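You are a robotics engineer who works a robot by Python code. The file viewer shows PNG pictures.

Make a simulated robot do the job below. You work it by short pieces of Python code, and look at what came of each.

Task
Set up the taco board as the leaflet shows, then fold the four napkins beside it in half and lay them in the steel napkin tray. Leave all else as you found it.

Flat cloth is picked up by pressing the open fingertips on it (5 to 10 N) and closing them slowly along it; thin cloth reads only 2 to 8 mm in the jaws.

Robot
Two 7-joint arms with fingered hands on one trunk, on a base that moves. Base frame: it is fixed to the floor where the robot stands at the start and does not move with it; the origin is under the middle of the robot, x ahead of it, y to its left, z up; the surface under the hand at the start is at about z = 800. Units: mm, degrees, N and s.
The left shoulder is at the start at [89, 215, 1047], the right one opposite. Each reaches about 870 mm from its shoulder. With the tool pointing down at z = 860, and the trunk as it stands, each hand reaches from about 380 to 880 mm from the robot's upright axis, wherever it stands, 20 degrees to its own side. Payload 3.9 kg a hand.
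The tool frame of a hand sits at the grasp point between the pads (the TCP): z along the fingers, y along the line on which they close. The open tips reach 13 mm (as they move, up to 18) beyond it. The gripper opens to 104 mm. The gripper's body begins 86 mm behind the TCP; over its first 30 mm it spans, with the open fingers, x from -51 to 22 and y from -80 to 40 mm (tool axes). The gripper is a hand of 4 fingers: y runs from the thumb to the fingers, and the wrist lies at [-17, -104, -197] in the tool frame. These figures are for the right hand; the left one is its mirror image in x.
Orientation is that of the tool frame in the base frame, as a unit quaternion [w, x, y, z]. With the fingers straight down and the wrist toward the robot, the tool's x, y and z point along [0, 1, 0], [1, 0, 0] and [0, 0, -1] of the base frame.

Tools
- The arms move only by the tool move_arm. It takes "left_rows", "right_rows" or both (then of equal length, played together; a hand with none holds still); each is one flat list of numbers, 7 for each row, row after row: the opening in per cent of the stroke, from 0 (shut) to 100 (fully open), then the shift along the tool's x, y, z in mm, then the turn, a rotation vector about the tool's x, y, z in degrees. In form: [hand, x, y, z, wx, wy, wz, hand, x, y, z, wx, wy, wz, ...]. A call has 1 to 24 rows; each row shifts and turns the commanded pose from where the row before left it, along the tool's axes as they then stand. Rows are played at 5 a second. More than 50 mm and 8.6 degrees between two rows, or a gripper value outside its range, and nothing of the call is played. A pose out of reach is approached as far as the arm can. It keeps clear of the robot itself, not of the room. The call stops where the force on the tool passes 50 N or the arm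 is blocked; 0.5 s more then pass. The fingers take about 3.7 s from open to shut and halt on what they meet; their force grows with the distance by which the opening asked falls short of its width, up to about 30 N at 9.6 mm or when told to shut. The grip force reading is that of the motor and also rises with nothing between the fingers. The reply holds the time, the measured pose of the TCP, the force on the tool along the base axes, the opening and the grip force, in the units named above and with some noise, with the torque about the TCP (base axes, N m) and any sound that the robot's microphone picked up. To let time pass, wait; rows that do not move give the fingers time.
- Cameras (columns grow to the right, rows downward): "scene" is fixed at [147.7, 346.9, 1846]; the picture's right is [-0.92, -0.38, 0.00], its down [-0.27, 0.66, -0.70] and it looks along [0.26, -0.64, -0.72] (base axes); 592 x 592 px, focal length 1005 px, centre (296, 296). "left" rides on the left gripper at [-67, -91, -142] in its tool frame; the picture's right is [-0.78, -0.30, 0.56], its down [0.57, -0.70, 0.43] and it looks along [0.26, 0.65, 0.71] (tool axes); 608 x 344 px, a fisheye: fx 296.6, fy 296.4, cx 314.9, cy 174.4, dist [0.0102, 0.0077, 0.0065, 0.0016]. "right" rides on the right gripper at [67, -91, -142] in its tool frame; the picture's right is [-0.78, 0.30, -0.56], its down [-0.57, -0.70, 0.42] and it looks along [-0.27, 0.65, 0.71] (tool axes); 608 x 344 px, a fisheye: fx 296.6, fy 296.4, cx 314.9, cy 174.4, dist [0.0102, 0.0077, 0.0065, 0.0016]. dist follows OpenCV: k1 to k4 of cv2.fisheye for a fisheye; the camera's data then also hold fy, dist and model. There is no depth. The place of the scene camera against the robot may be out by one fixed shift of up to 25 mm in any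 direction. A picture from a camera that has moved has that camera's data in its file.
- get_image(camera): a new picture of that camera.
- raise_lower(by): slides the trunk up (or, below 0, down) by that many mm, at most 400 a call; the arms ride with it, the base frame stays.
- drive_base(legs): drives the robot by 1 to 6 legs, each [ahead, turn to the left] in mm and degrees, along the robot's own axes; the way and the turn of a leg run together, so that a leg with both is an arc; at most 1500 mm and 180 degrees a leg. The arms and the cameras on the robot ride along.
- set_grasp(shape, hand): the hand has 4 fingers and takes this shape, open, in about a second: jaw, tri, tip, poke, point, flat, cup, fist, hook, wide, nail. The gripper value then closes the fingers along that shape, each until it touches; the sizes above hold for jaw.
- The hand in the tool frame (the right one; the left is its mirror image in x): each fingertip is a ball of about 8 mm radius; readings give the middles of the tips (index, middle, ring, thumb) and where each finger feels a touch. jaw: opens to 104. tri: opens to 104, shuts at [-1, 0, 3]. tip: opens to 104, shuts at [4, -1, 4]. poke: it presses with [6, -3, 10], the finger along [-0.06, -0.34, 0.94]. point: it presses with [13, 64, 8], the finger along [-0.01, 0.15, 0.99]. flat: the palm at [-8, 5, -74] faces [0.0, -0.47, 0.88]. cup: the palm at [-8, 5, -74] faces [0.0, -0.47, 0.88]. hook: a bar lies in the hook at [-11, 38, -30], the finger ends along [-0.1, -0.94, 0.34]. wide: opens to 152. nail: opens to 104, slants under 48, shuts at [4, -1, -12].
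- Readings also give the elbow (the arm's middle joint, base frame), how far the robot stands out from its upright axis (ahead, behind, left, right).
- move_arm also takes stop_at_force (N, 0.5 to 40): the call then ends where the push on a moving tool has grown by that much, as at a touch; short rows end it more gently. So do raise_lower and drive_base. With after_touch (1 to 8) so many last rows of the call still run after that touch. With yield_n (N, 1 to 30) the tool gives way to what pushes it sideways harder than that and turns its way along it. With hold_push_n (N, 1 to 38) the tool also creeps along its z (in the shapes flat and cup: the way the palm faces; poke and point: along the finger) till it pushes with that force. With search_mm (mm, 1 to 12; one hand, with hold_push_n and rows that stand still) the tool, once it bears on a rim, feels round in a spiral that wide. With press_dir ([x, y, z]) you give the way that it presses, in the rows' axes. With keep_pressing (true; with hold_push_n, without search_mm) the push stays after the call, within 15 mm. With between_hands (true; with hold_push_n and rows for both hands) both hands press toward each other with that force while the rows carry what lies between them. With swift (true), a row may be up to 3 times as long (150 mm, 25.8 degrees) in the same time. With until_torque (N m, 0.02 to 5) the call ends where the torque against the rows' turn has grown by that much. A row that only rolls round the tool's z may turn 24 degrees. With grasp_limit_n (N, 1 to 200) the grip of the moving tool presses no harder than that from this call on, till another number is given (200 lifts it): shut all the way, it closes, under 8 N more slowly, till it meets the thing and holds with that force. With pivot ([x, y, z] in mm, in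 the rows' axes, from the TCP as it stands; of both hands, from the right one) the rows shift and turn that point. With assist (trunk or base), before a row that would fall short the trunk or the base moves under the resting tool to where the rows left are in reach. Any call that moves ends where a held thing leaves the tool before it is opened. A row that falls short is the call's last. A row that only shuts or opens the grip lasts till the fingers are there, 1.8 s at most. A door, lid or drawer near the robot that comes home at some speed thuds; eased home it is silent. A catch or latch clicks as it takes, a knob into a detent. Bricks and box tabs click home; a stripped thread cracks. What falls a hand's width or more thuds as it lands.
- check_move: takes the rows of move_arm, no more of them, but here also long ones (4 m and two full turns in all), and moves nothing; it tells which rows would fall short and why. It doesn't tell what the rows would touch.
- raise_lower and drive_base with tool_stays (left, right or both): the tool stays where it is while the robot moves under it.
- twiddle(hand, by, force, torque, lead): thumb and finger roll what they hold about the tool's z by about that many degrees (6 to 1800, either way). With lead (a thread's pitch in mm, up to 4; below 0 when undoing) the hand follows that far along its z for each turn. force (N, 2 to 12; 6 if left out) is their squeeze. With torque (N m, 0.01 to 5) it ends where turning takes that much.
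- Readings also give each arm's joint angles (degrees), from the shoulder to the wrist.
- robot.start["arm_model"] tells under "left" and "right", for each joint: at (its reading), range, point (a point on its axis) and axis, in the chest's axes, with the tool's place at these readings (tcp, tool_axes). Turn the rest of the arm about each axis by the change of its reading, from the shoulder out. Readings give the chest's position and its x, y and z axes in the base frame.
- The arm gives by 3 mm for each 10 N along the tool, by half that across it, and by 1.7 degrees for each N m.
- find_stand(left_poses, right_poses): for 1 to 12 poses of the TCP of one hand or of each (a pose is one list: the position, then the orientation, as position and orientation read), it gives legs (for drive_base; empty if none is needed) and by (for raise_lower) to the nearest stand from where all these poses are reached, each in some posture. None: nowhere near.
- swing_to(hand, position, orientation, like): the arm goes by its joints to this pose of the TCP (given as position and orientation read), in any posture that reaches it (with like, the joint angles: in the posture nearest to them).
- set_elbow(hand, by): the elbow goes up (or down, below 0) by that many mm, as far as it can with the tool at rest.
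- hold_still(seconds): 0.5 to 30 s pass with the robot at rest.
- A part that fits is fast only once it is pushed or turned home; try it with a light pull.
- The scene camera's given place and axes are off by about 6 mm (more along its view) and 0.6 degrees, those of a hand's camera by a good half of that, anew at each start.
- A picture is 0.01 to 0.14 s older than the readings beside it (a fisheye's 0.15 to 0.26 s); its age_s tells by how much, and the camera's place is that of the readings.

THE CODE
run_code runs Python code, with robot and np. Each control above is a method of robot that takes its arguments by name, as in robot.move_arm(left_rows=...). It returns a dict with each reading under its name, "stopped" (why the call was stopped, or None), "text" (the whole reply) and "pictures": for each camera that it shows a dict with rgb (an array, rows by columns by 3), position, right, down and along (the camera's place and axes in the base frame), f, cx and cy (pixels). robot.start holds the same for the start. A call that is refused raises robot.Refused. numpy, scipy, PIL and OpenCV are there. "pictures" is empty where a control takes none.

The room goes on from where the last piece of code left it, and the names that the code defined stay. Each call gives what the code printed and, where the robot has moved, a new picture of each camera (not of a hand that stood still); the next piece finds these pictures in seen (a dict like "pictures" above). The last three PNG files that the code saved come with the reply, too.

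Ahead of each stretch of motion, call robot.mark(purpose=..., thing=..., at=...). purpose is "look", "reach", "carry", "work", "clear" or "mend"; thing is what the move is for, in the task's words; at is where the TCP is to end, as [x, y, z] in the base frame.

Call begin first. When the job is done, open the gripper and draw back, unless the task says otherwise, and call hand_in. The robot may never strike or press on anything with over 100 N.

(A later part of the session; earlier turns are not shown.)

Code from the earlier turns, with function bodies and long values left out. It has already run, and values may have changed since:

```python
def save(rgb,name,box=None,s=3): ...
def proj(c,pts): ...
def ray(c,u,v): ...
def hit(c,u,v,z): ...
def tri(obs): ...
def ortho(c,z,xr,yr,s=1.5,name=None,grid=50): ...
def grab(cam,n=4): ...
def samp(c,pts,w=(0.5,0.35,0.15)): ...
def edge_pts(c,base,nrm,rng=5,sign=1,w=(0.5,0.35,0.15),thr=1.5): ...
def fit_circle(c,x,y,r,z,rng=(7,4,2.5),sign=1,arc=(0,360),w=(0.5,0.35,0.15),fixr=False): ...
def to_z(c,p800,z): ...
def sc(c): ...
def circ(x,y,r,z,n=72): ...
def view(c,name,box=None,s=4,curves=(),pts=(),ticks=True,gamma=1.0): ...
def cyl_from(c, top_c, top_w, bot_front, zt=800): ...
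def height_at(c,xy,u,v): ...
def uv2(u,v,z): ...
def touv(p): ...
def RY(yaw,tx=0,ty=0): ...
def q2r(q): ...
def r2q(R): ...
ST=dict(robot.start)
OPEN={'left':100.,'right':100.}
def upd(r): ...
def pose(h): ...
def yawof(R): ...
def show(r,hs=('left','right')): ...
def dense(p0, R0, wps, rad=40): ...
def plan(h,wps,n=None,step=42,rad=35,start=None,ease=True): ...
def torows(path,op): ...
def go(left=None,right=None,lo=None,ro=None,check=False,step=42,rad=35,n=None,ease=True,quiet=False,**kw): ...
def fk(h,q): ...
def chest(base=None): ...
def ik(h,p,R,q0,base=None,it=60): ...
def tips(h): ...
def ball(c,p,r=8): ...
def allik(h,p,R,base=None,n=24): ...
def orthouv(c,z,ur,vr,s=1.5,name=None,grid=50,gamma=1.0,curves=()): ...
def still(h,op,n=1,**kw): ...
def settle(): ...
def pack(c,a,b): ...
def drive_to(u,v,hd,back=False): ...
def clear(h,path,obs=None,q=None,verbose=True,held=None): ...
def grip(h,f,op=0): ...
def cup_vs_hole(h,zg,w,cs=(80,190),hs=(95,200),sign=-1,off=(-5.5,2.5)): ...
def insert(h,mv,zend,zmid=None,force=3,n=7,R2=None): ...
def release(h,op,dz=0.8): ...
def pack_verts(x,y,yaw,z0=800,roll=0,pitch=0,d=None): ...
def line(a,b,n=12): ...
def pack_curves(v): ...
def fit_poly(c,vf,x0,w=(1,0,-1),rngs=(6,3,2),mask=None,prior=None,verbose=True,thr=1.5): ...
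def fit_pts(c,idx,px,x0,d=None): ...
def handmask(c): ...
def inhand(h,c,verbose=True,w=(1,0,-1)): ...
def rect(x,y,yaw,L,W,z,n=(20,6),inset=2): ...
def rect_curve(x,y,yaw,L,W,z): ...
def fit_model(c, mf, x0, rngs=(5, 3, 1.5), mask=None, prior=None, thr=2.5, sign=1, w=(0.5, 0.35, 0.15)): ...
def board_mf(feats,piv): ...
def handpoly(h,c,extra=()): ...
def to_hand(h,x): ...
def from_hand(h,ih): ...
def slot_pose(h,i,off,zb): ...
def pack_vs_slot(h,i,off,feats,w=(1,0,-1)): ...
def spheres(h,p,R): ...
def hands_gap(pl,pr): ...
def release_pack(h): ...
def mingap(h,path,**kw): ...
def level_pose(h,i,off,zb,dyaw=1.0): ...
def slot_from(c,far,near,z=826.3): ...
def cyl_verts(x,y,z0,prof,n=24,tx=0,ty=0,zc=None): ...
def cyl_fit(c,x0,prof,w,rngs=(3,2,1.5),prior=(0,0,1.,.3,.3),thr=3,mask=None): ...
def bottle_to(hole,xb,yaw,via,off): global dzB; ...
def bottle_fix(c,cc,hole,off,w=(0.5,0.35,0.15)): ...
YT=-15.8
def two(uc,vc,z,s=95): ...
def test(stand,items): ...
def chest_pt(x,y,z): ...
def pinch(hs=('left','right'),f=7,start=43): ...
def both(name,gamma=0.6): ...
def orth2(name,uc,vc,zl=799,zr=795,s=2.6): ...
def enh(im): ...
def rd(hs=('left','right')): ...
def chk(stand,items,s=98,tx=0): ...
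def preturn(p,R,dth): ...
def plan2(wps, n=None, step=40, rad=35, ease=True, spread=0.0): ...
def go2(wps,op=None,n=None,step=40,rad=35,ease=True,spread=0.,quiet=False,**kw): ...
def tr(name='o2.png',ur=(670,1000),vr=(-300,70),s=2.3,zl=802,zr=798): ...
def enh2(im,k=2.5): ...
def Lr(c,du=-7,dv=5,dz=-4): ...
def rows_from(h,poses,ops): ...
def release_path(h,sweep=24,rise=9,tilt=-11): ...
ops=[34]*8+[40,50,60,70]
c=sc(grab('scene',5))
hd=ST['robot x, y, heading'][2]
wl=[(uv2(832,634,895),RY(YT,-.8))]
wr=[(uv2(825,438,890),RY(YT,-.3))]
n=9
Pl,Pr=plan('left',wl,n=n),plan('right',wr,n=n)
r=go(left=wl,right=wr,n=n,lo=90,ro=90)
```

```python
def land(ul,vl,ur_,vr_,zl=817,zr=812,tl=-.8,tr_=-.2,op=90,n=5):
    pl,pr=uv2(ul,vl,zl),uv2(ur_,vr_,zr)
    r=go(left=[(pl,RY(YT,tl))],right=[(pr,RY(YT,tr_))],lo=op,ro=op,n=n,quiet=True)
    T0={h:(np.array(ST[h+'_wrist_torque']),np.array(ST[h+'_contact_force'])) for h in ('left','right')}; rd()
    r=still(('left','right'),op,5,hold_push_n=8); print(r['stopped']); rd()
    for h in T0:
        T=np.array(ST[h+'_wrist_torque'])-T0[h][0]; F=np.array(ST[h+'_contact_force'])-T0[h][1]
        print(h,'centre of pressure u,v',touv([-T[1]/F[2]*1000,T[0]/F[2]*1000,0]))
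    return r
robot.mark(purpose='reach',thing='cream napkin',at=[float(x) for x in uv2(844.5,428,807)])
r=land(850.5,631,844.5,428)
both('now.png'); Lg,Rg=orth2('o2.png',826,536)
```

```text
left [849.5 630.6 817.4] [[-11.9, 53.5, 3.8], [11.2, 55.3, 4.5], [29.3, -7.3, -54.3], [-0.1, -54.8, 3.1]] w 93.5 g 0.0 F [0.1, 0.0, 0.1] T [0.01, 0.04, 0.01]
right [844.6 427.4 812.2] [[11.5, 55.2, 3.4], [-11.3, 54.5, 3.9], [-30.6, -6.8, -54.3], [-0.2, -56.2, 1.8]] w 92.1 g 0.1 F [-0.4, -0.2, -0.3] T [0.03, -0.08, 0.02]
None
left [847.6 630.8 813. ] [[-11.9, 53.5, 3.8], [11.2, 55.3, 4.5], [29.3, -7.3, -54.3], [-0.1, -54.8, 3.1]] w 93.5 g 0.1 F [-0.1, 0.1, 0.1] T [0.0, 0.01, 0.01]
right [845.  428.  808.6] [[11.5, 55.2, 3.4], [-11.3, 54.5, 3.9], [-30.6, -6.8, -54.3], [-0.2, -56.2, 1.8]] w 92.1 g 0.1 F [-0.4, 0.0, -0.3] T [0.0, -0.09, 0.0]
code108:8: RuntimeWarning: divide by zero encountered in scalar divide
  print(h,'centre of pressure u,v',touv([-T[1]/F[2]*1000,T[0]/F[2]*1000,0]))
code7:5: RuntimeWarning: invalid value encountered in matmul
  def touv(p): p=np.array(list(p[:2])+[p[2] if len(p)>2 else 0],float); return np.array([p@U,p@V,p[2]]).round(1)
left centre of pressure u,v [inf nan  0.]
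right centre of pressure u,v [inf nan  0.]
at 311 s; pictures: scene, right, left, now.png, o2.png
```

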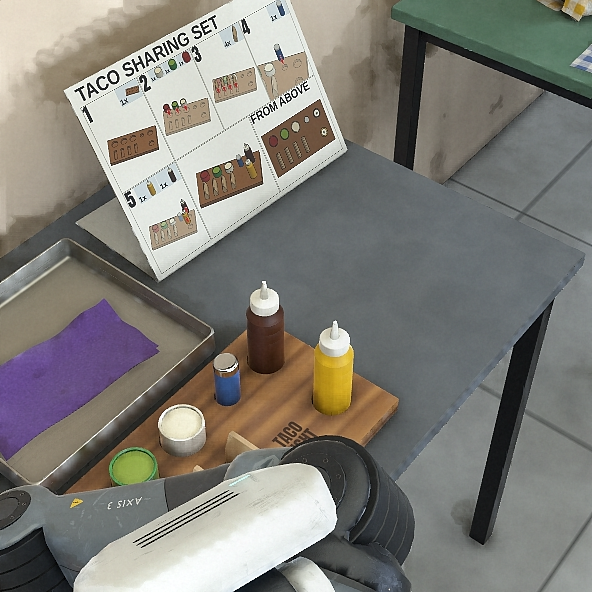

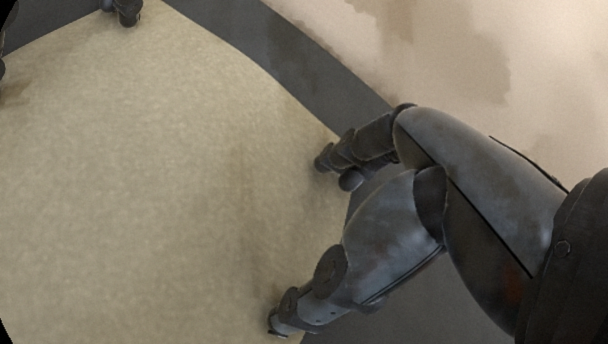

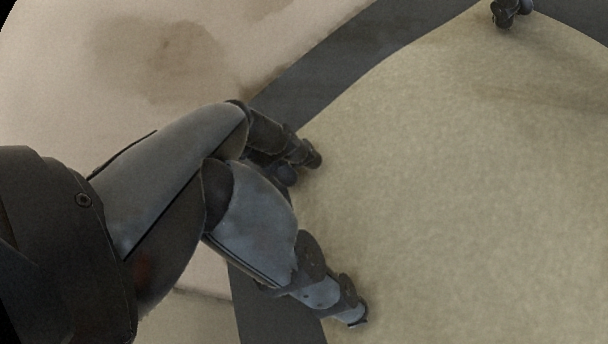

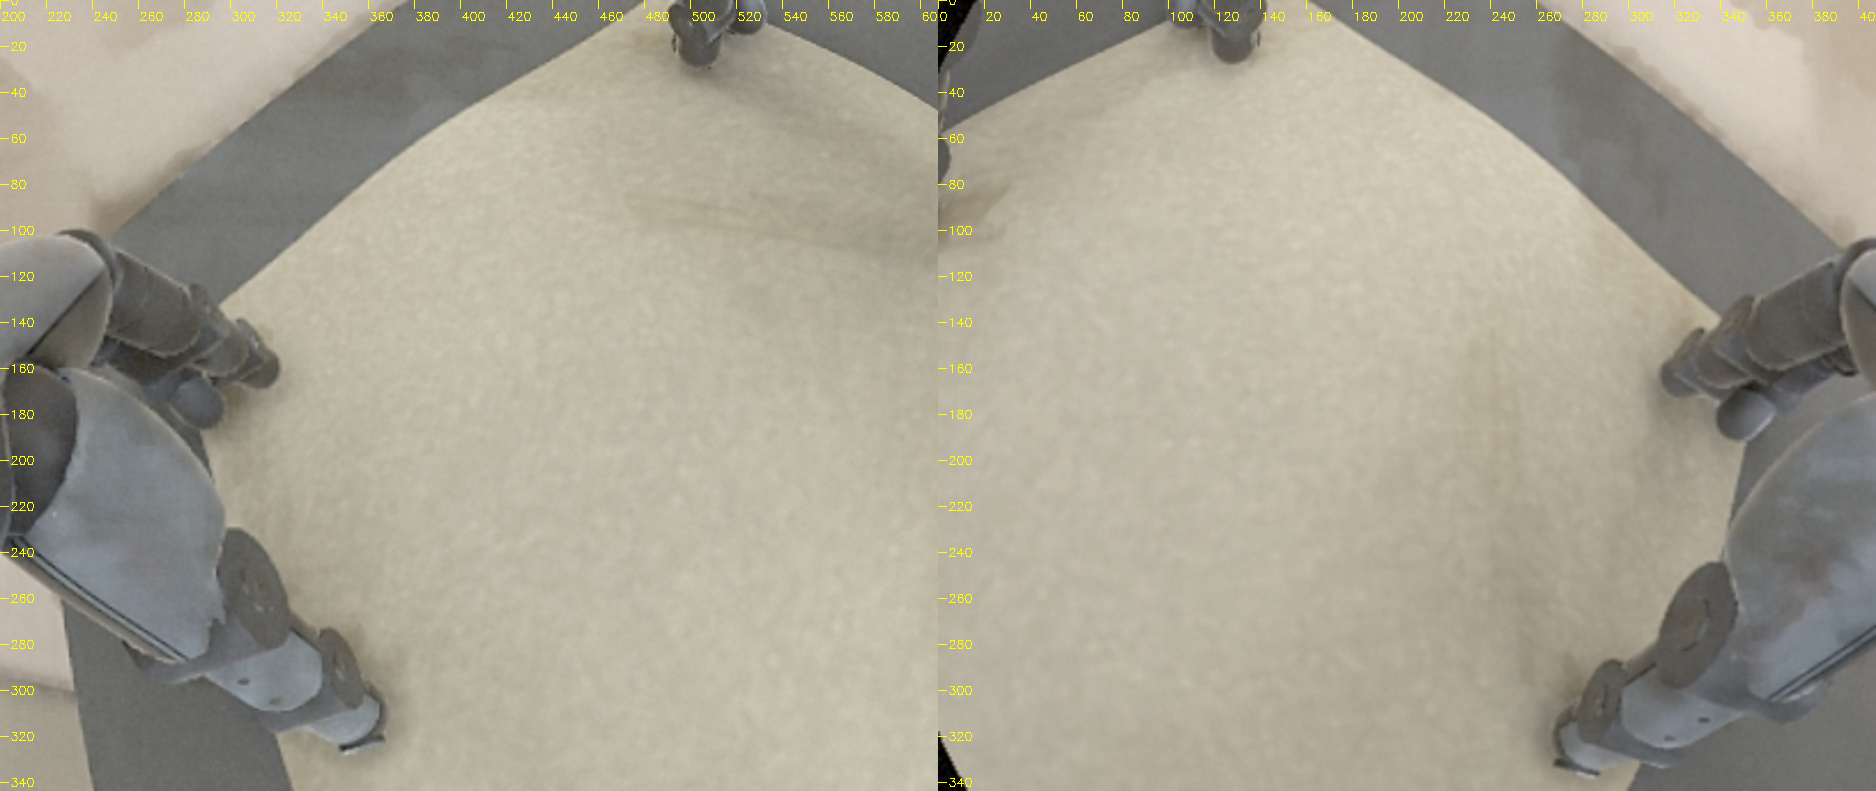

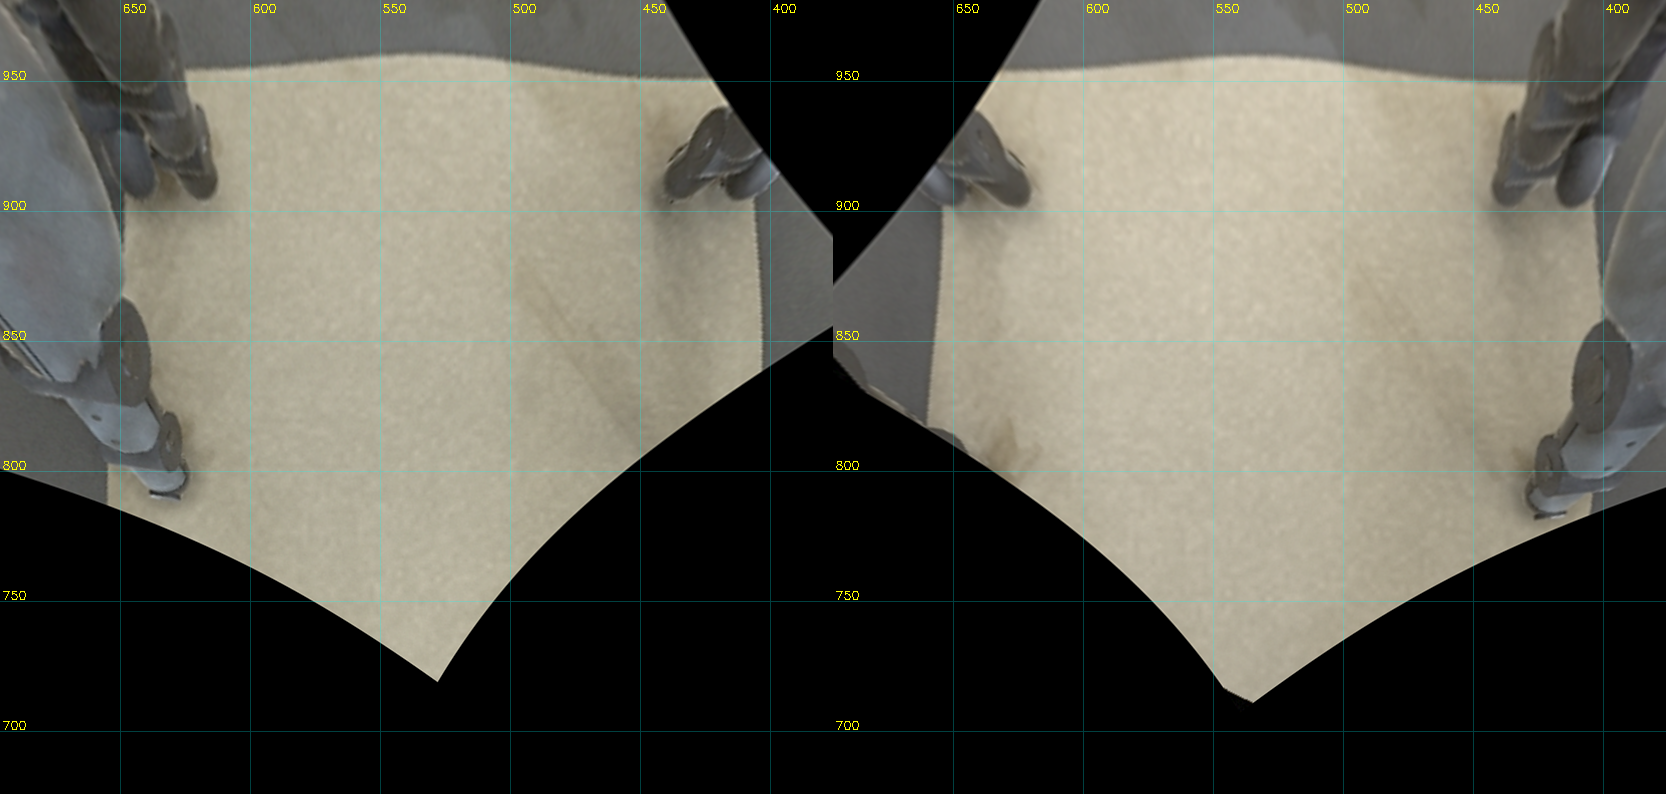

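```python
print(r['text'])
for cz in (1150,1100,1060):
    x,y,h=ST['robot x, y, heading']
    for hh,p_,tx in (('left',uv2(852,631,806),-.8),('right',uv2(847,428,802),-.2)):
        q,e,pts,m=ik(hh,p_,RY(YT,tx),ST[hh+'_joint angles'],(x,y,h,cz)); print(cz,hh,q.round(),round(e,1),round(m),touv(pts[3]),np.linalg.norm(pts[5]-pts[1]).round())
```

```text
time_s: 310.8
left_position: [987.3, 376.2, 813.0]
left_orientation: [0.006, 0.797, 0.604, 0.002]
left_contact_force: [-0.1, 0.1, 0.1]
left_wrist_torque: [0.0, 0.01, 0.01]
left_grip_width: 93.5
left_grasp_force: 0.1
left_shape: tri
left_fingertips: [[-11.9, 53.5, 3.8], [11.2, 55.3, 4.5], [29.3, -7.3, -54.3], [-0.1, -54.8, 3.1]]
left_joint angles: [73.2, 24.4, -73.0, 24.4, 89.8, -38.8, -4.7]
left_elbow: [547.0, 405.9, 1094.0]
left hand out of reach, approached as far as the arm can: row 1 (row 1: the arm is stretched; short by 0.0 mm and 0.0 degrees)
right_position: [929.6, 181.8, 808.6]
right_orientation: [0.001, 0.796, 0.605, 0.002]
right_contact_force: [-0.4, 0.0, -0.3]
right_wrist_torque: [0.0, -0.09, 0.0]
right_grip_width: 92.1
right_grasp_force: 0.1
right_shape: tri
right_fingertips: [[11.5, 55.2, 3.4], [-11.3, 54.5, 3.9], [-30.6, -6.8, -54.3], [-0.2, -56.2, 1.8]]
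right_joint angles: [69.8, 1.1, -63.9, 33.3, 29.6, -61.8, 72.2]
right_elbow: [526.0, 14.9, 1053.8]
left joints allow a turn about the tool's z of: [0.0, 0.0]
right joints allow a turn about the tool's z of: [0.0, -60.0]
trunk travel left (down, up): [-603.0, 337.0]
robot x, y, heading: [182.1, 158.3, 0.3]
stands out: [890.0, 240.0, 310.0, 300.0]
chest position: [177.9, 155.7, 1149.4]
chest axes: [[1.0, 0.004, -0.0003], [-0.004, 1.0, -0.0003], [0.0003, 0.0003, 1.0]]
1150 left [ 73.  22. -73.  21.  91. -38.  -7.] 1.0 19 [ 422.3  531.9 1090.7] 644.0
1150 right [ 70.   3. -69.  36.  33. -61.  75.] 0.0 26 [ 510.3  154.3 1054.5] 631.0
1100 left [ 73.  33. -72.  40.  82. -42.   7.] 0.0 38 [ 403.   583.  1060.2] 634.0
1100 right [ 71.   8. -64.  45.  32. -69.  73.] 0.0 31 [ 524.4  137.  1015.7] 619.0
1060 left [ 76.  37. -73.  46.  82. -45.   9.] 0.0 44 [ 397.7  597.1 1039.3] 628.0
1060 right [ 73.  10. -62.  50.  33. -74.  72.] 0.0 33 [532.7 130.2 989.4] 613.0
at 311 s; pictures: none, as the robot has not moved
```

```python
r=upd(robot.raise_lower(by=-60,tool_stays='both')); show(r)
def press(op=90,n=6,f=8):
    T0={h:(np.array(ST[h+'_wrist_torque']),np.array(ST[h+'_contact_force'])) for h in ('left','right')}
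    r=still(('left','right'),op,n,hold_push_n=f); print(r['stopped'],[k for k in r if 'reach' in k]); rd()
    for h in T0:
        T=np.array(ST[h+'_wrist_torque'])-T0[h][0]; F=np.array(ST[h+'_contact_force'])-T0[h][1]
        print(h,'centre of pressure u,v',touv([-T[1]/max(F[2],.5)*1000,T[0]/max(F[2],.5)*1000,0]))
    return r
r=press()
```

```text
t 313.4 stopped: None base [182.1, 158.3, 0.3] chest z 1091.5
left [989.  375.6 815.3] uv [849.4 630.7 815.3] yaw -15.7 z [ 0.01  -0.007 -1.   ] F [-0.2, 0.0, -0.2] T [0.0, -0.03, 0.02] w 93.5 g 0.1 
   tips [[-11.9, 53.5, 3.8], [11.2, 55.3, 4.5], [29.3, -7.3, -54.3], [-0.1, -54.8, 3.1]] q [75.7, 35.3, -75.4, 42.0, 85.4, -42.5, 7.0] elbow [543.1, 453.9, 1065.1]
right [929.6 181.7 809.5] uv [845.  427.9 809.5] yaw -15.5 z [ 0.004  0.001 -1.   ] F [-0.3, -0.1, -0.3] T [0.02, -0.06, 0.0] w 92.1 g 0.0 
   tips [[11.5, 55.2, 3.4], [-11.3, 54.5, 3.9], [-30.6, -6.8, -54.3], [-0.2, -56.2, 1.8]] q [71.3, 6.5, -59.8, 44.5, 29.6, -70.6, 71.0] elbow [537.0, -9.1, 1009.9]
None []
left [848.6 630.7 810.7] [[-11.9, 53.5, 3.8], [11.2, 55.3, 4.5], [29.3, -7.3, -54.3], [-0.1, -54.8, 3.1]] w 92.4 g 0.1 F [2.2, 0.7, 7.3] T [0.11, 0.19, -0.04]
right [844.5 427.8 806.2] [[11.5, 55.2, 3.4], [-11.3, 54.5, 3.9], [-30.6, -6.8, -54.3], [-0.6, -54.8, 2.1]] w 91.7 g 0.0 F [0.2, -0.7, 8.2] T [-0.04, -0.01, -0.01]
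left centre of pressure u,v [-32.2   6.1   0. ]
right centre of pressure u,v [-3.7 -8.4  0. ]
at 315 s; pictures: scene
```

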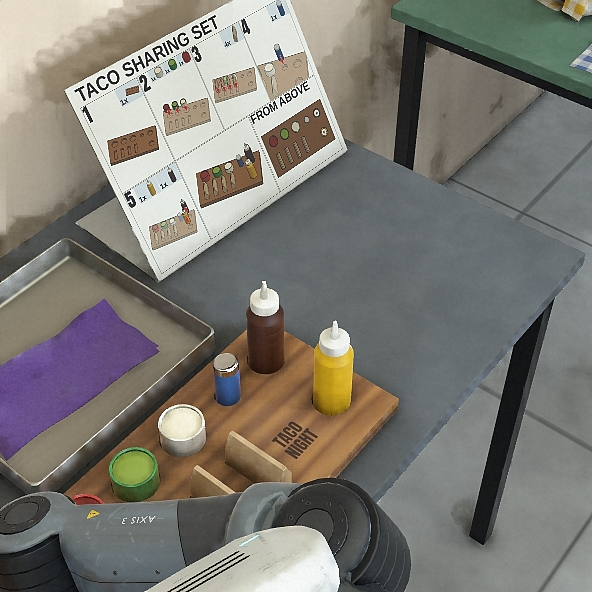

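```python
robot.mark(purpose='work',thing='cream napkin',at=[float(x) for x in pose('right')[0]])
r=still(('left','right'),0,1,hold_push_n=8,grasp_limit_n=7); print(r['stopped'],r['time_s']); rd()
both('now.png'); Lg,Rg=orth2('o2.png',826,536)
```

```text
None 318.4
left [846.9 630.1 811. ] [[-8.9, 26.5, 3.1], [11.3, 42.9, 4.6], [30.7, -7.7, -61.2], [0.0, -47.1, 3.3]] w 68.6 g 7.5 F [-3.0, 0.7, 7.7] T [0.11, 0.26, 0.02]
right [841.9 428.1 806.9] [[9.9, 25.2, 2.7], [-10.8, 37.0, 2.6], [-30.0, -7.3, -60.3], [-1.1, -48.9, 2.8]] w 67.8 g 6.9 F [-2.5, 0.8, 8.7] T [0.06, 0.13, 0.03]
at 319 s; pictures: scene, right, left, now.png, o2.png
```

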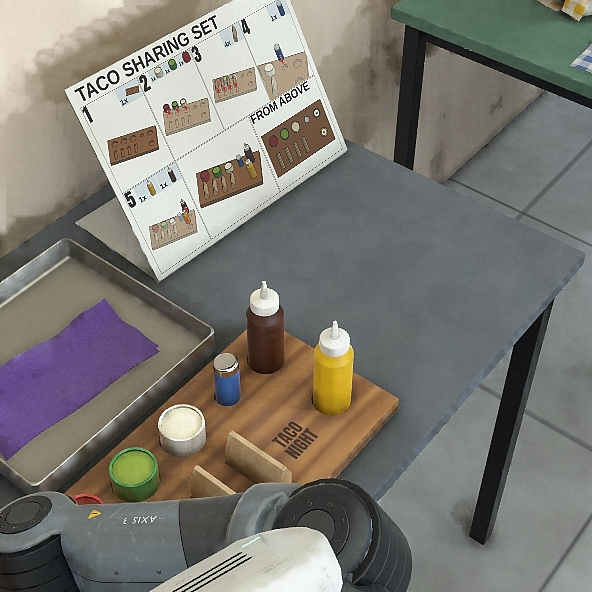

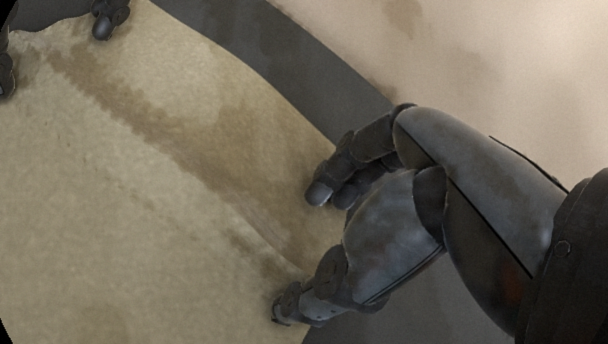

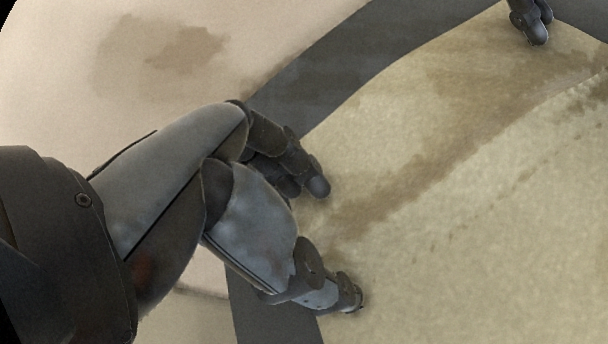

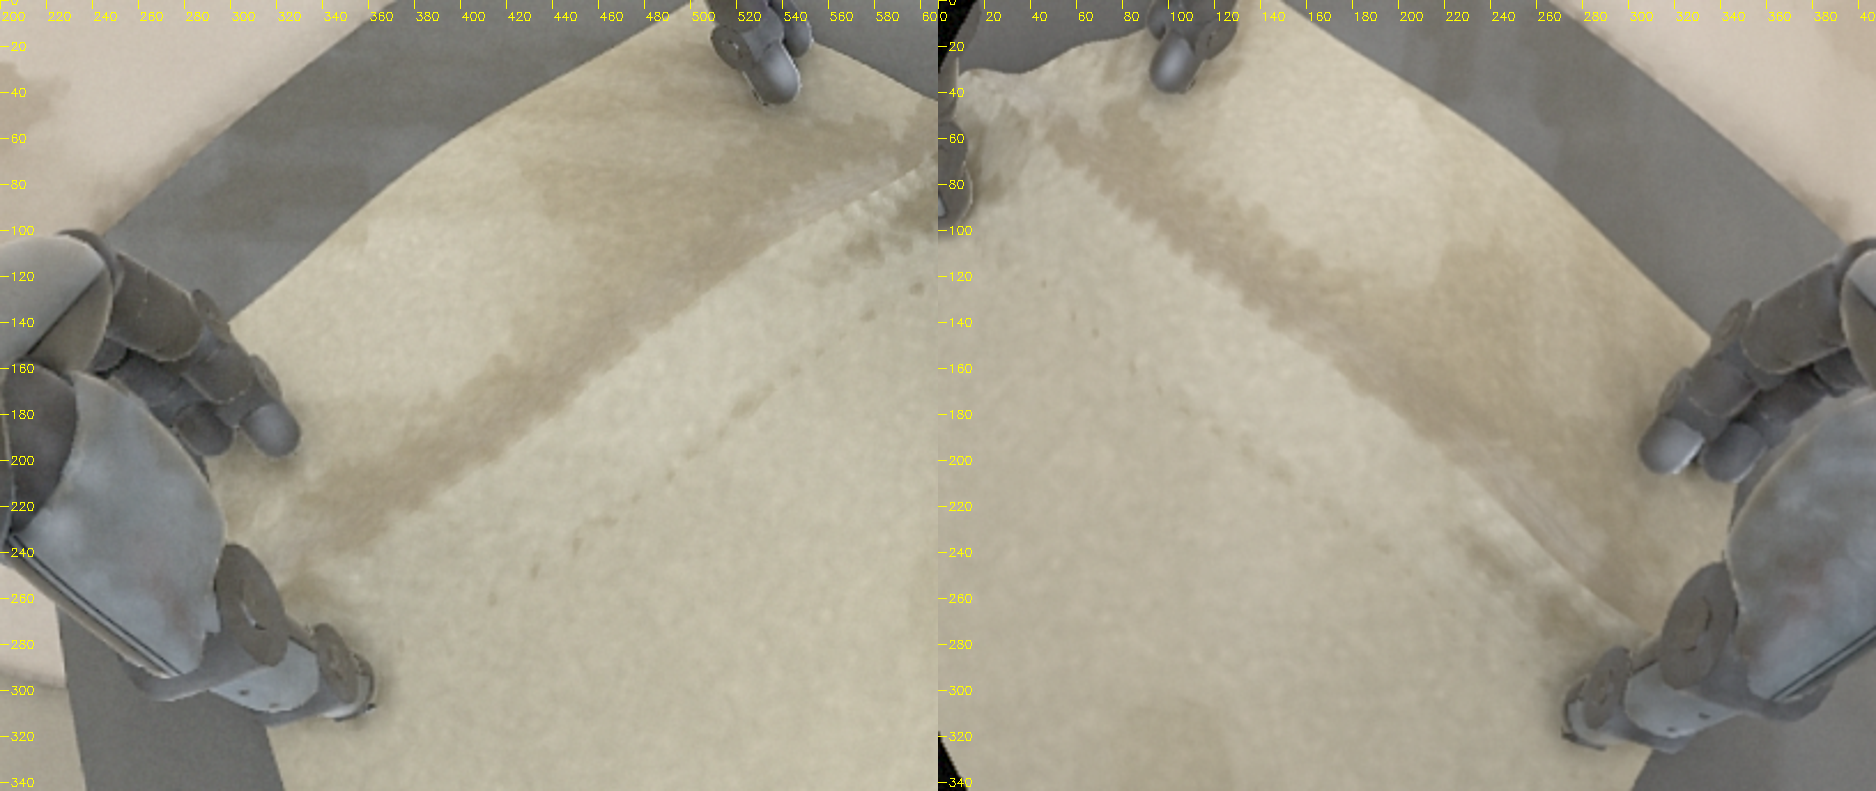

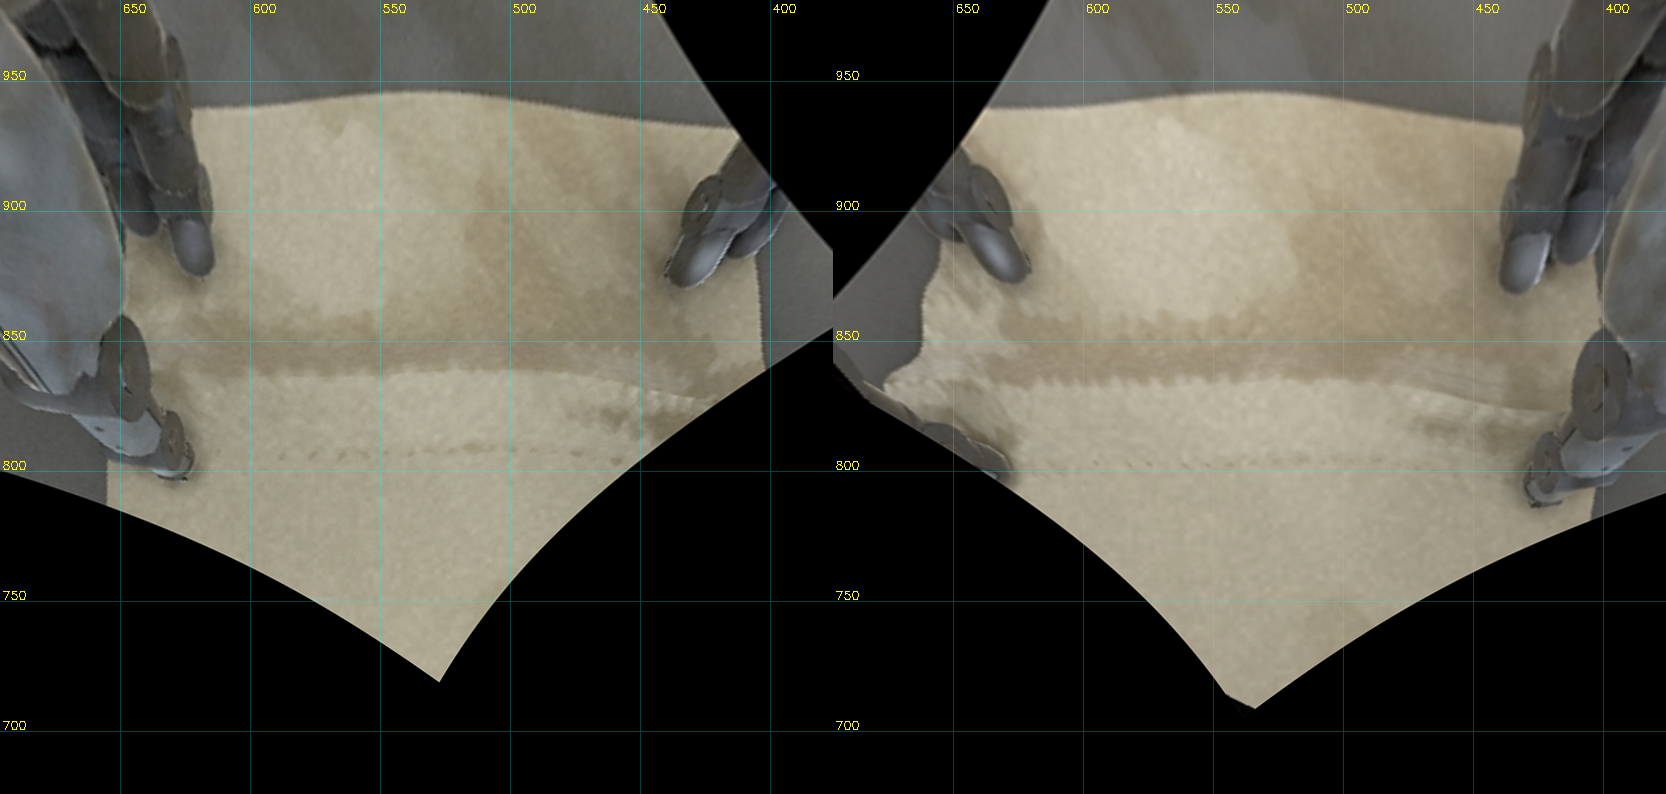

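```python
def crest_pinch(ul,ur_,zl=815.5,zr=811,k=0.75,ns=4,nw=6):
    rows={}
    for h,u_,z_ in (('left',ul,zl),('right',ur_,zr)):
        p,R=pose(h); F=np.array(ST[h+'_contact_force']); zc=p[2]-k*max(F[2]+(0.3 if h=='right' else 0),0); du=u_-touv(p)[0]
        rows[h+'_rows']=[0.,0,0,-(z_-zc),0,0,0]+[0.,0,du/ns,0,0,0,0]*ns+[0.,0,0,0,0,0,0]*nw
    r=upd(robot.move_arm(**rows,grasp_limit_n=14)); OPEN['left']=OPEN['right']=0.
    print(r['stopped'],r['time_s']); return r
robot.mark(purpose='work',thing='cream napkin',at=[float(x) for x in uv2(818,428,811)])
r=crest_pinch(829,818); rd()
settle(); rd()
both('now.png'); Lg,Rg=orth2('o2.png',826,536)
```

```text
stopped in row 3 (left hand): the held thing left the tool; the commanded pose is now the measured one 319.8
left [842.7 630.9 815.4] [[-7.8, 13.5, 3.8], [11.1, 24.2, 4.5], [30.0, -7.0, -54.0], [-0.6, -20.2, 3.8]] w 24.5 g 0.2 F [-0.1, -0.1, 0.1] T [0.03, 0.0, 0.01]
right [836.  428.  810.3] [[7.8, 14.8, 4.8], [-10.9, 22.1, 4.3], [-29.7, -6.6, -53.9], [-0.6, -22.1, 3.0]] w 23.0 g 0.1 F [-0.5, 0.0, -0.6] T [0.0, -0.12, 0.0]
left [842.  631.4 816. ] [[-7.4, 3.7, 4.6], [10.9, 11.9, 3.9], [30.0, -7.0, -54.0], [-0.1, -12.5, 3.5]] w 5.0 g 0.1 F [-0.4, -0.3, 0.1] T [0.05, -0.04, 0.05]
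right [835.3 428.1 812. ] [[7.1, 2.6, 4.0], [-10.6, 8.4, 4.9], [-29.7, -6.6, -53.9], [-0.1, -13.8, 4.3]] w 0.4 g 0.1 F [-1.0, 0.9, 1.0] T [-0.06, -0.04, -0.05]
at 322 s; pictures: scene, right, left, now.png, o2.png
```

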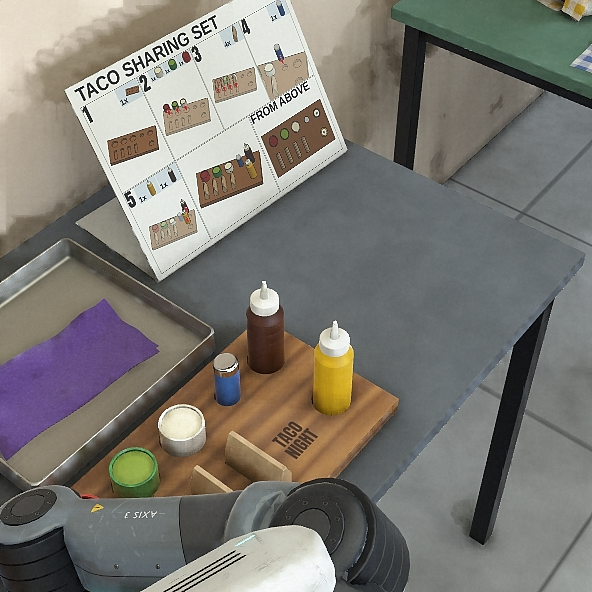

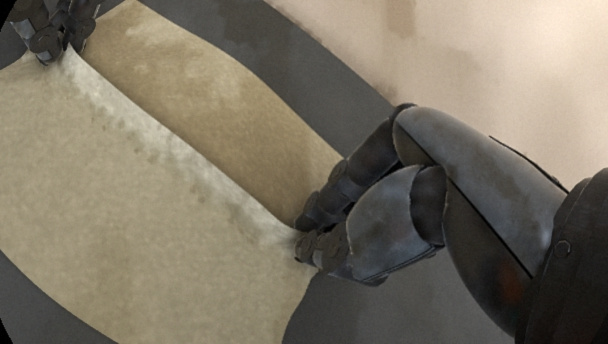

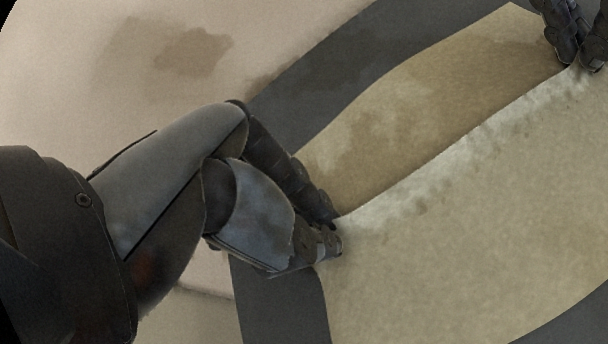

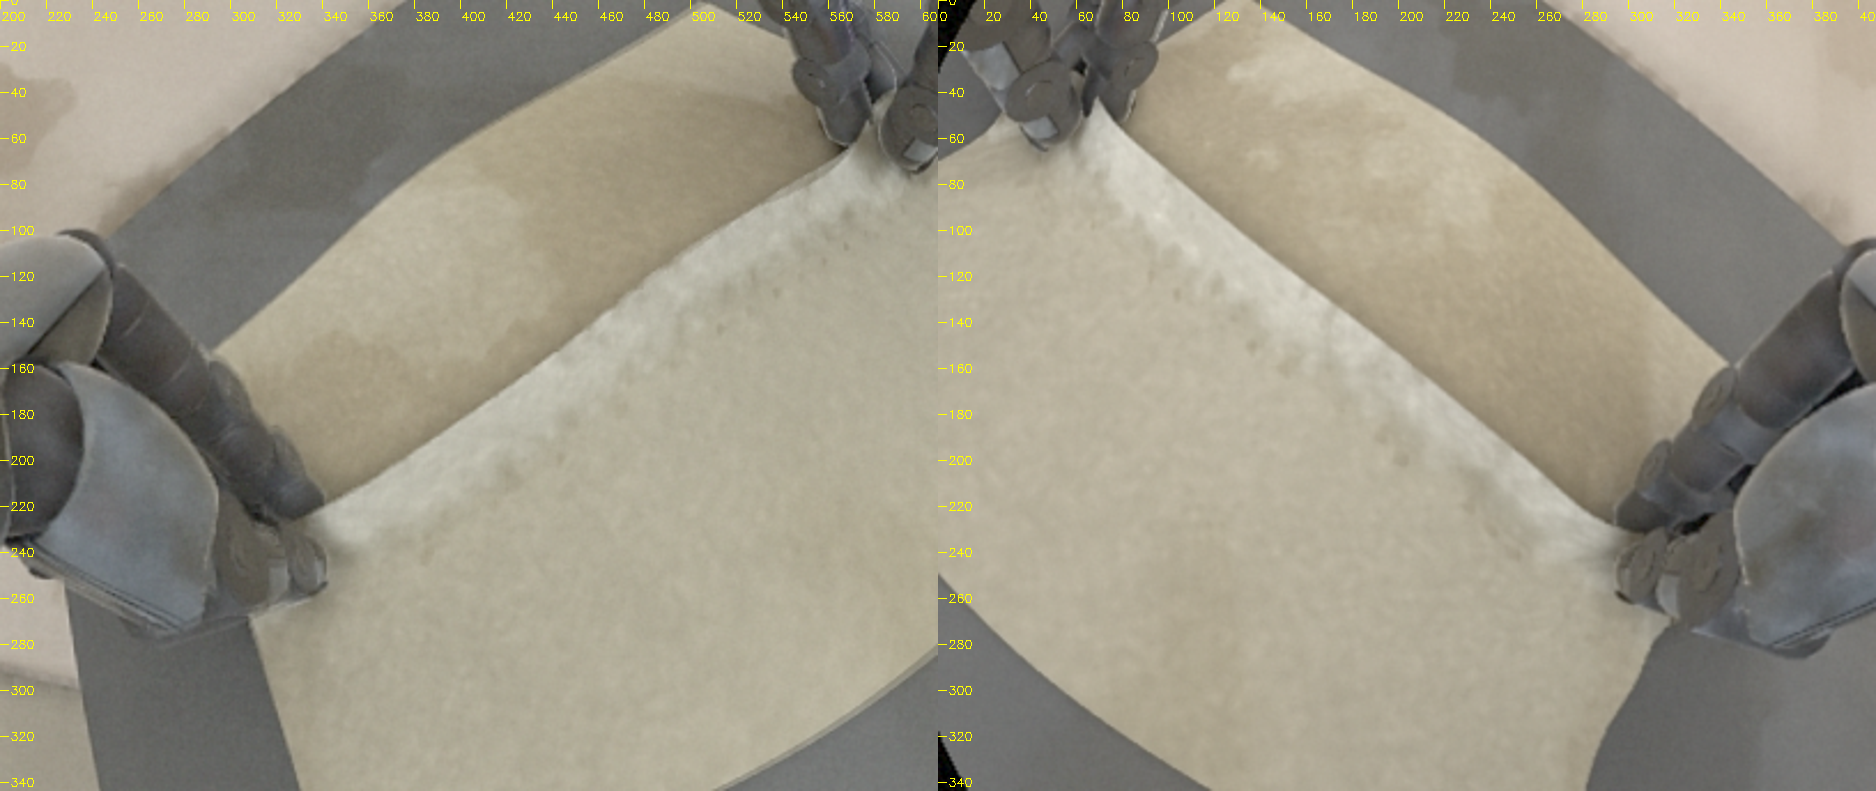

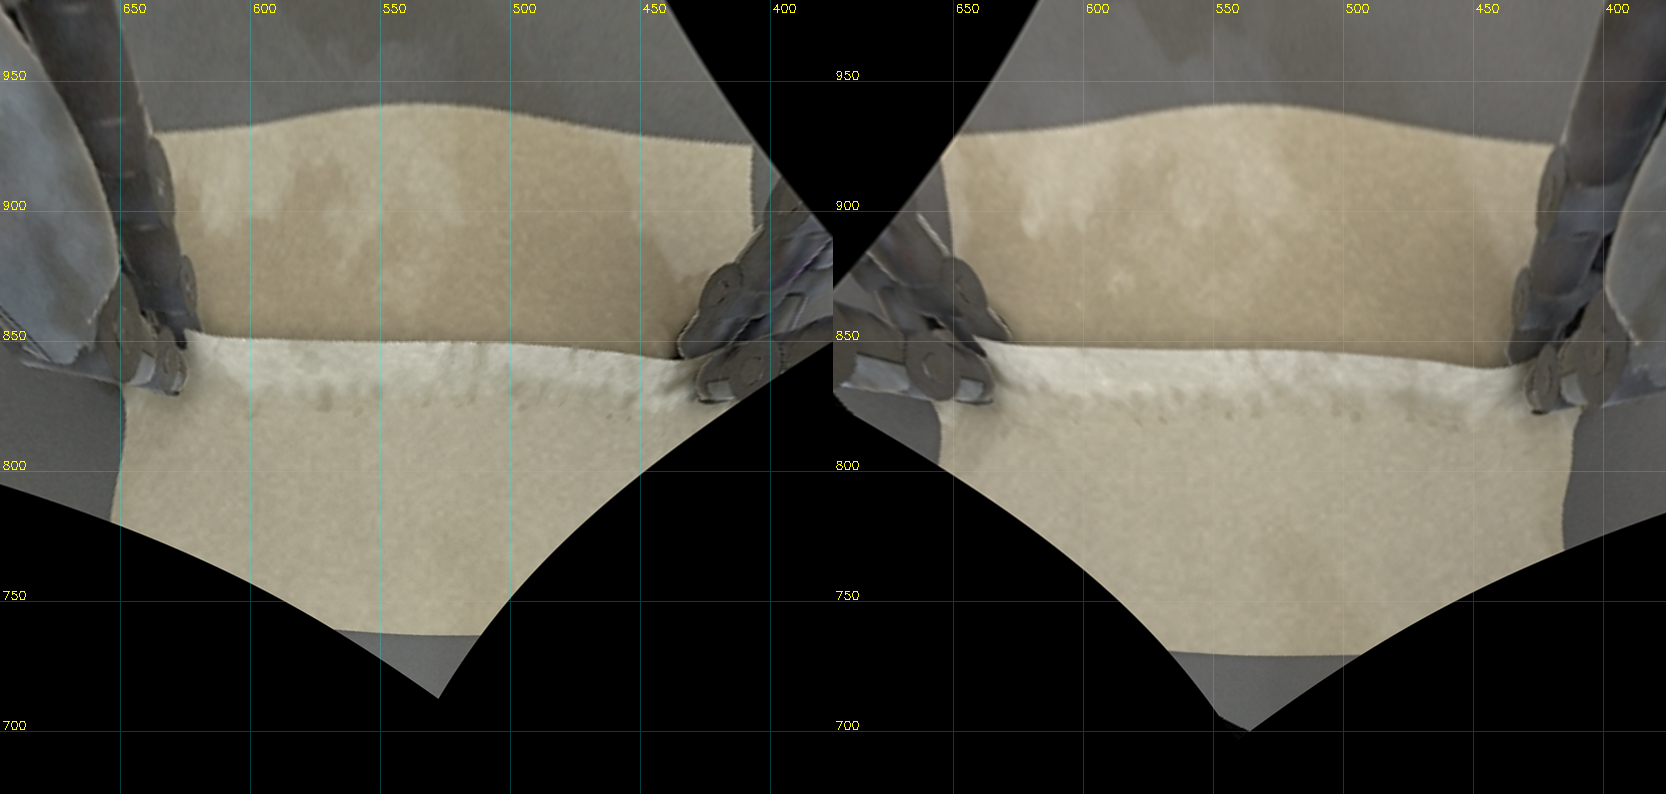

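```python
r=still(('left','right'),0,2,grasp_limit_n=14); print(r['stopped']); rd()
ok=min(ST['left_grasp_force'],ST['right_grasp_force'])>8
if ok:
    robot.mark(purpose='carry',thing='cream napkin',at=[float(x) for x in uv2(826,-212,822)])
    r=go2([(uv2(836,529,900),YT)],n=6,op=0,quiet=True); print(r['stopped']); rd()
    both('now.png')
```

```text
None
left [841.9 631.2 816. ] [[-7.4, 3.7, 4.6], [11.0, 0.7, 1.7], [29.7, -5.2, -64.3], [-0.1, -10.9, 3.2]] w 0.0 g 14.3 F [-0.4, -0.5, 0.1] T [0.03, -0.03, 0.04]
right [835.  428.3 812.2] [[7.1, 2.6, 4.0], [-10.8, 2.3, 3.2], [-29.8, -4.8, -64.2], [0.2, -11.2, 3.8]] w 0.0 g 13.9 F [-1.2, 1.0, 2.3] T [0.03, -0.06, 0.0]
None
left [840.3 630.1 902. ] [[-7.4, 3.7, 4.6], [11.0, 0.7, 1.7], [31.1, -5.0, -65.2], [0.5, -10.0, 3.8]] w 0.0 g 14.2 F [-0.4, -0.5, -0.2] T [0.01, -0.04, 0.03]
right [832.7 427.7 897.1] [[7.1, 2.6, 4.0], [-10.8, 2.3, 3.2], [-29.9, -4.7, -65.1], [0.2, -11.2, 3.8]] w 0.0 g 14.2 F [-0.1, 0.5, -0.4] T [-0.02, -0.05, -0.02]
at 324 s; pictures: scene, right, left, now.png
```

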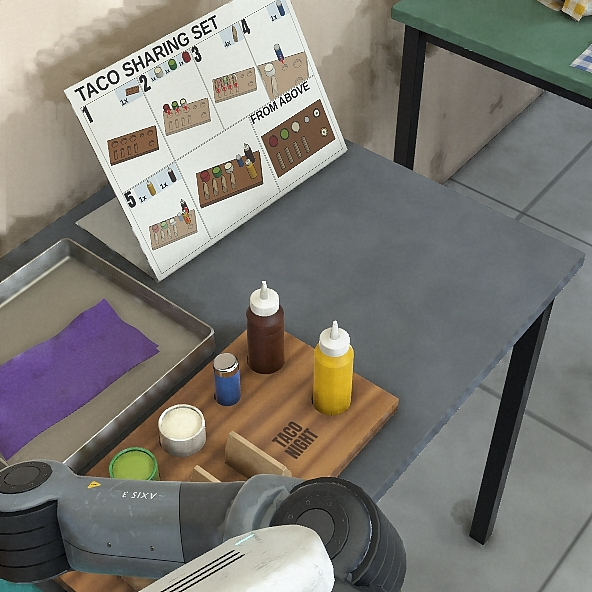

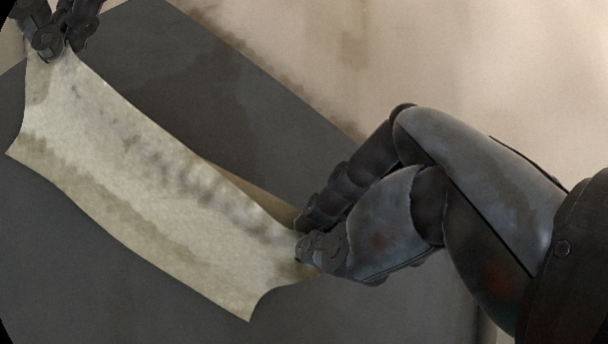

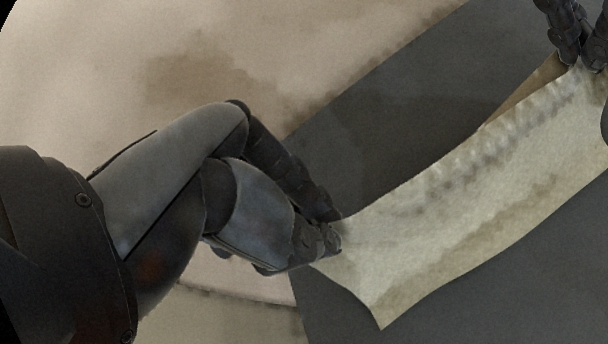

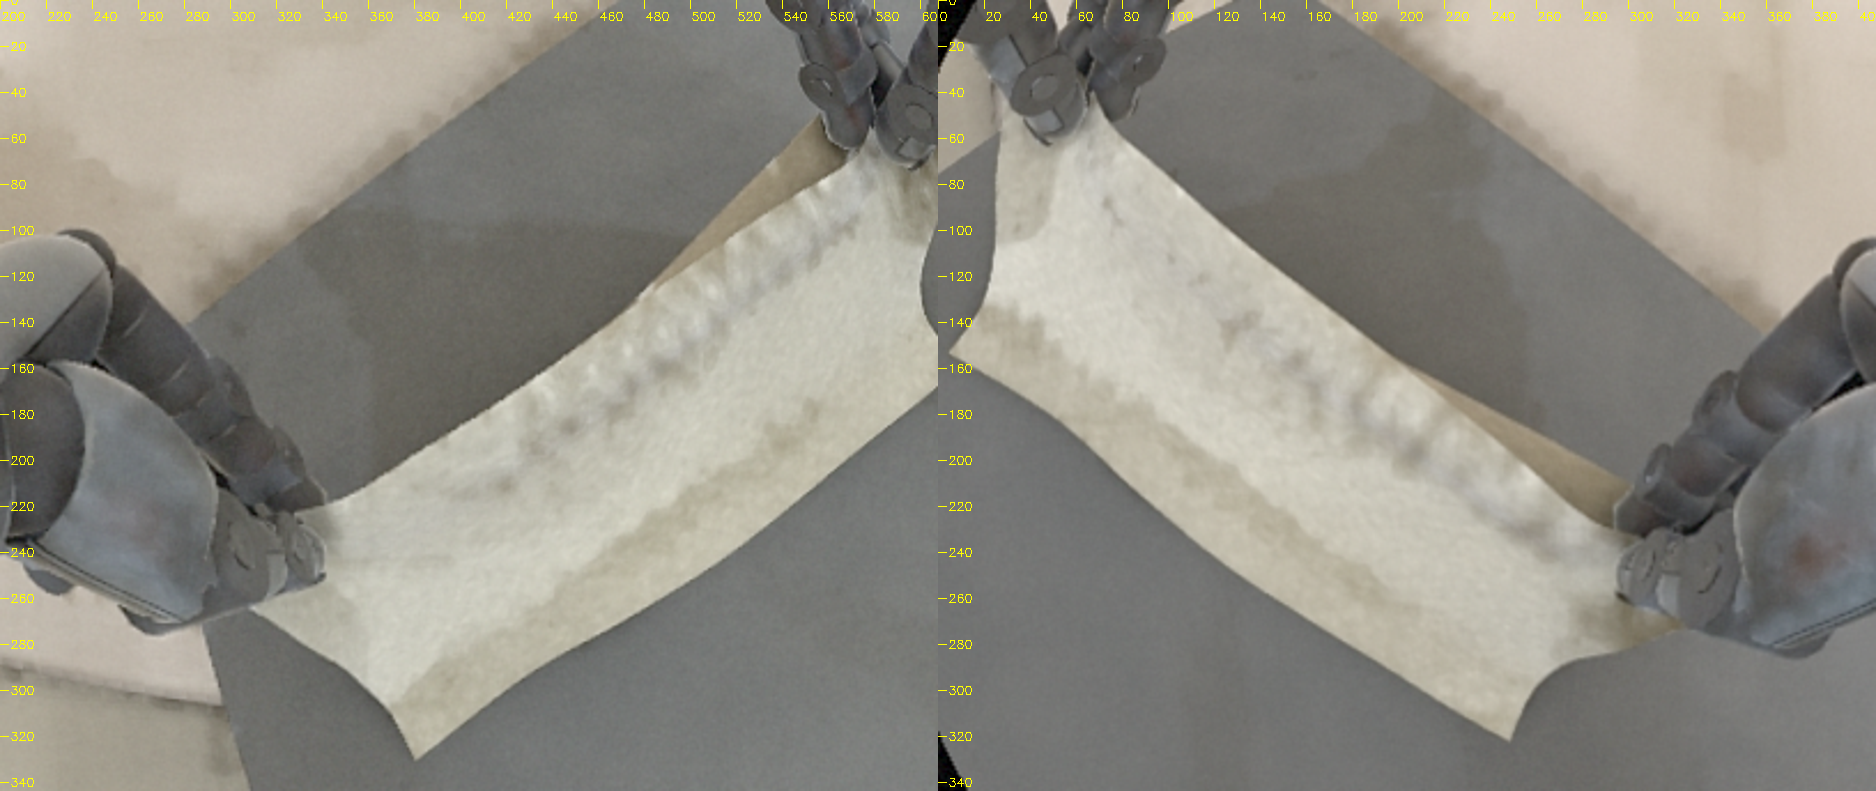

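```python
def trv(name='o2.png',ur=(640,1040),vr=(-320,90),s=2): tr(name,ur,vr,s)
r=upd(robot.raise_lower(by=60)); print(r['stopped'])
dth=float(-28.5-ST['robot x, y, heading'][2])
cc,_=preturn(uv2(738,-112,985),RY(YT),dth)
W=[(cc,YT-dth)]
P=plan2(W,step=38); clear('left',P['left']); g=mingap('right',P['right']); print(len(P['left']))
if not r['stopped'] and g>30:
    r=go2(W,step=38)
    if not r['stopped']:
        r=upd(robot.drive_base(legs=[[0,dth]])); show(r)
settle(); rd()
c=sc(grab('scene',5)); view(c,'a.png',(0,220,230,460),4,gamma=.6)
both('now.png'); trv()
```

```text
None
margin 34 err 0.0 q [ 94.  28. -84.  87.  60. -81.  95.] {}
margin 33 err 0.0 q [ 56.  68. -47.  97.  67. -63.  29.] {}
11
t 329.0 stopped: None base [182.1, 158.3, 0.3] chest z 1151.7
left [822.6  88.5 989.2] uv [767.4 309.1 989.2] yaw 12.7 z [-0.002 -0.003 -1.   ] F [0.1, -0.8, 0.2] T [-0.01, 0.03, -0.01] w 0.0 g 14.2 
   tips [[-7.4, 3.7, 4.6], [11.0, 0.7, 1.7], [31.1, -5.0, -65.2], [0.5, -10.0, 3.8]] q [91.5, 28.3, -81.3, 86.8, 58.0, -82.8, 93.5] elbow [556.0, 396.1, 1192.2]
right [ 862.4 -110.9  983.7] uv [860.  128.1 983.7] yaw 13.1 z [ 0.004  0.002 -1.   ] F [-0.4, 1.0, -0.3] T [0.01, -0.05, -0.02] w 0.0 g 14.4 
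   tips [[7.1, 2.6, 4.0], [-10.8, 2.3, 3.2], [-29.9, -4.7, -65.1], [-0.2, -10.1, 2.7]] q [46.1, 56.3, -29.9, 95.2, 57.4, -73.1, 22.9] elbow [449.9, -269.9, 1072.0]
   left joints allow a turn about the tool's z of : [120.0, -50.0]
   right joints allow a turn about the tool's z of : [30.0, -80.0]
t 331.2 stopped: None base [178.9, 154.0, -28.7] chest z 1151.7
left [ 712.2 -212.4  988.9] uv [743.1 -10.5 988.9] yaw -16.0 z [ 0.002 -0.006 -1.   ] F [-0.4, -0.6, -0.4] T [-0.02, -0.04, 0.04] w 0.0 g 13.6 
   tips [[-7.4, 3.7, 4.6], [11.0, 0.7, 1.7], [31.1, -5.0, -65.2], [0.5, -10.0, 3.8]] q [91.4, 28.4, -81.4, 87.1, 57.5, -82.8, 93.7] elbow [626.0, 185.2, 1191.0]
right [ 651.  -406.4  983.3] uv [ 737.1 -213.8  983.3] yaw -15.7 z [ 0.002  0.001 -1.   ] F [0.0, 1.1, -0.5] T [-0.07, -0.07, -0.04] w 0.0 g 13.9 
   tips [[7.1, 2.6, 4.0], [-10.8, 2.3, 3.2], [-29.9, -4.7, -65.1], [-0.2, -10.1, 2.7]] q [46.2, 56.2, -30.0, 95.2, 57.4, -73.1, 23.0] elbow [212.9, -349.0, 1071.0]
left [742.8 -11.4 989. ] [[-7.4, 3.7, 4.6], [11.0, 0.7, 1.7], [31.1, -5.0, -65.2], [0.5, -10.0, 3.8]] w 0.0 g 14.1 F [-0.6, -0.7, -0.1] T [-0.01, -0.04, 0.04]
right [ 736.5 -214.6  983.3] [[7.1, 2.6, 4.0], [-10.8, 2.3, 3.2], [-29.9, -4.7, -65.1], [-0.2, -10.1, 2.7]] w 0.0 g 14.4 F [0.1, 0.9, -0.7] T [-0.02, -0.07, -0.02]
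at 332 s; pictures: scene, right, left, a.png, now.png, o2.png
```

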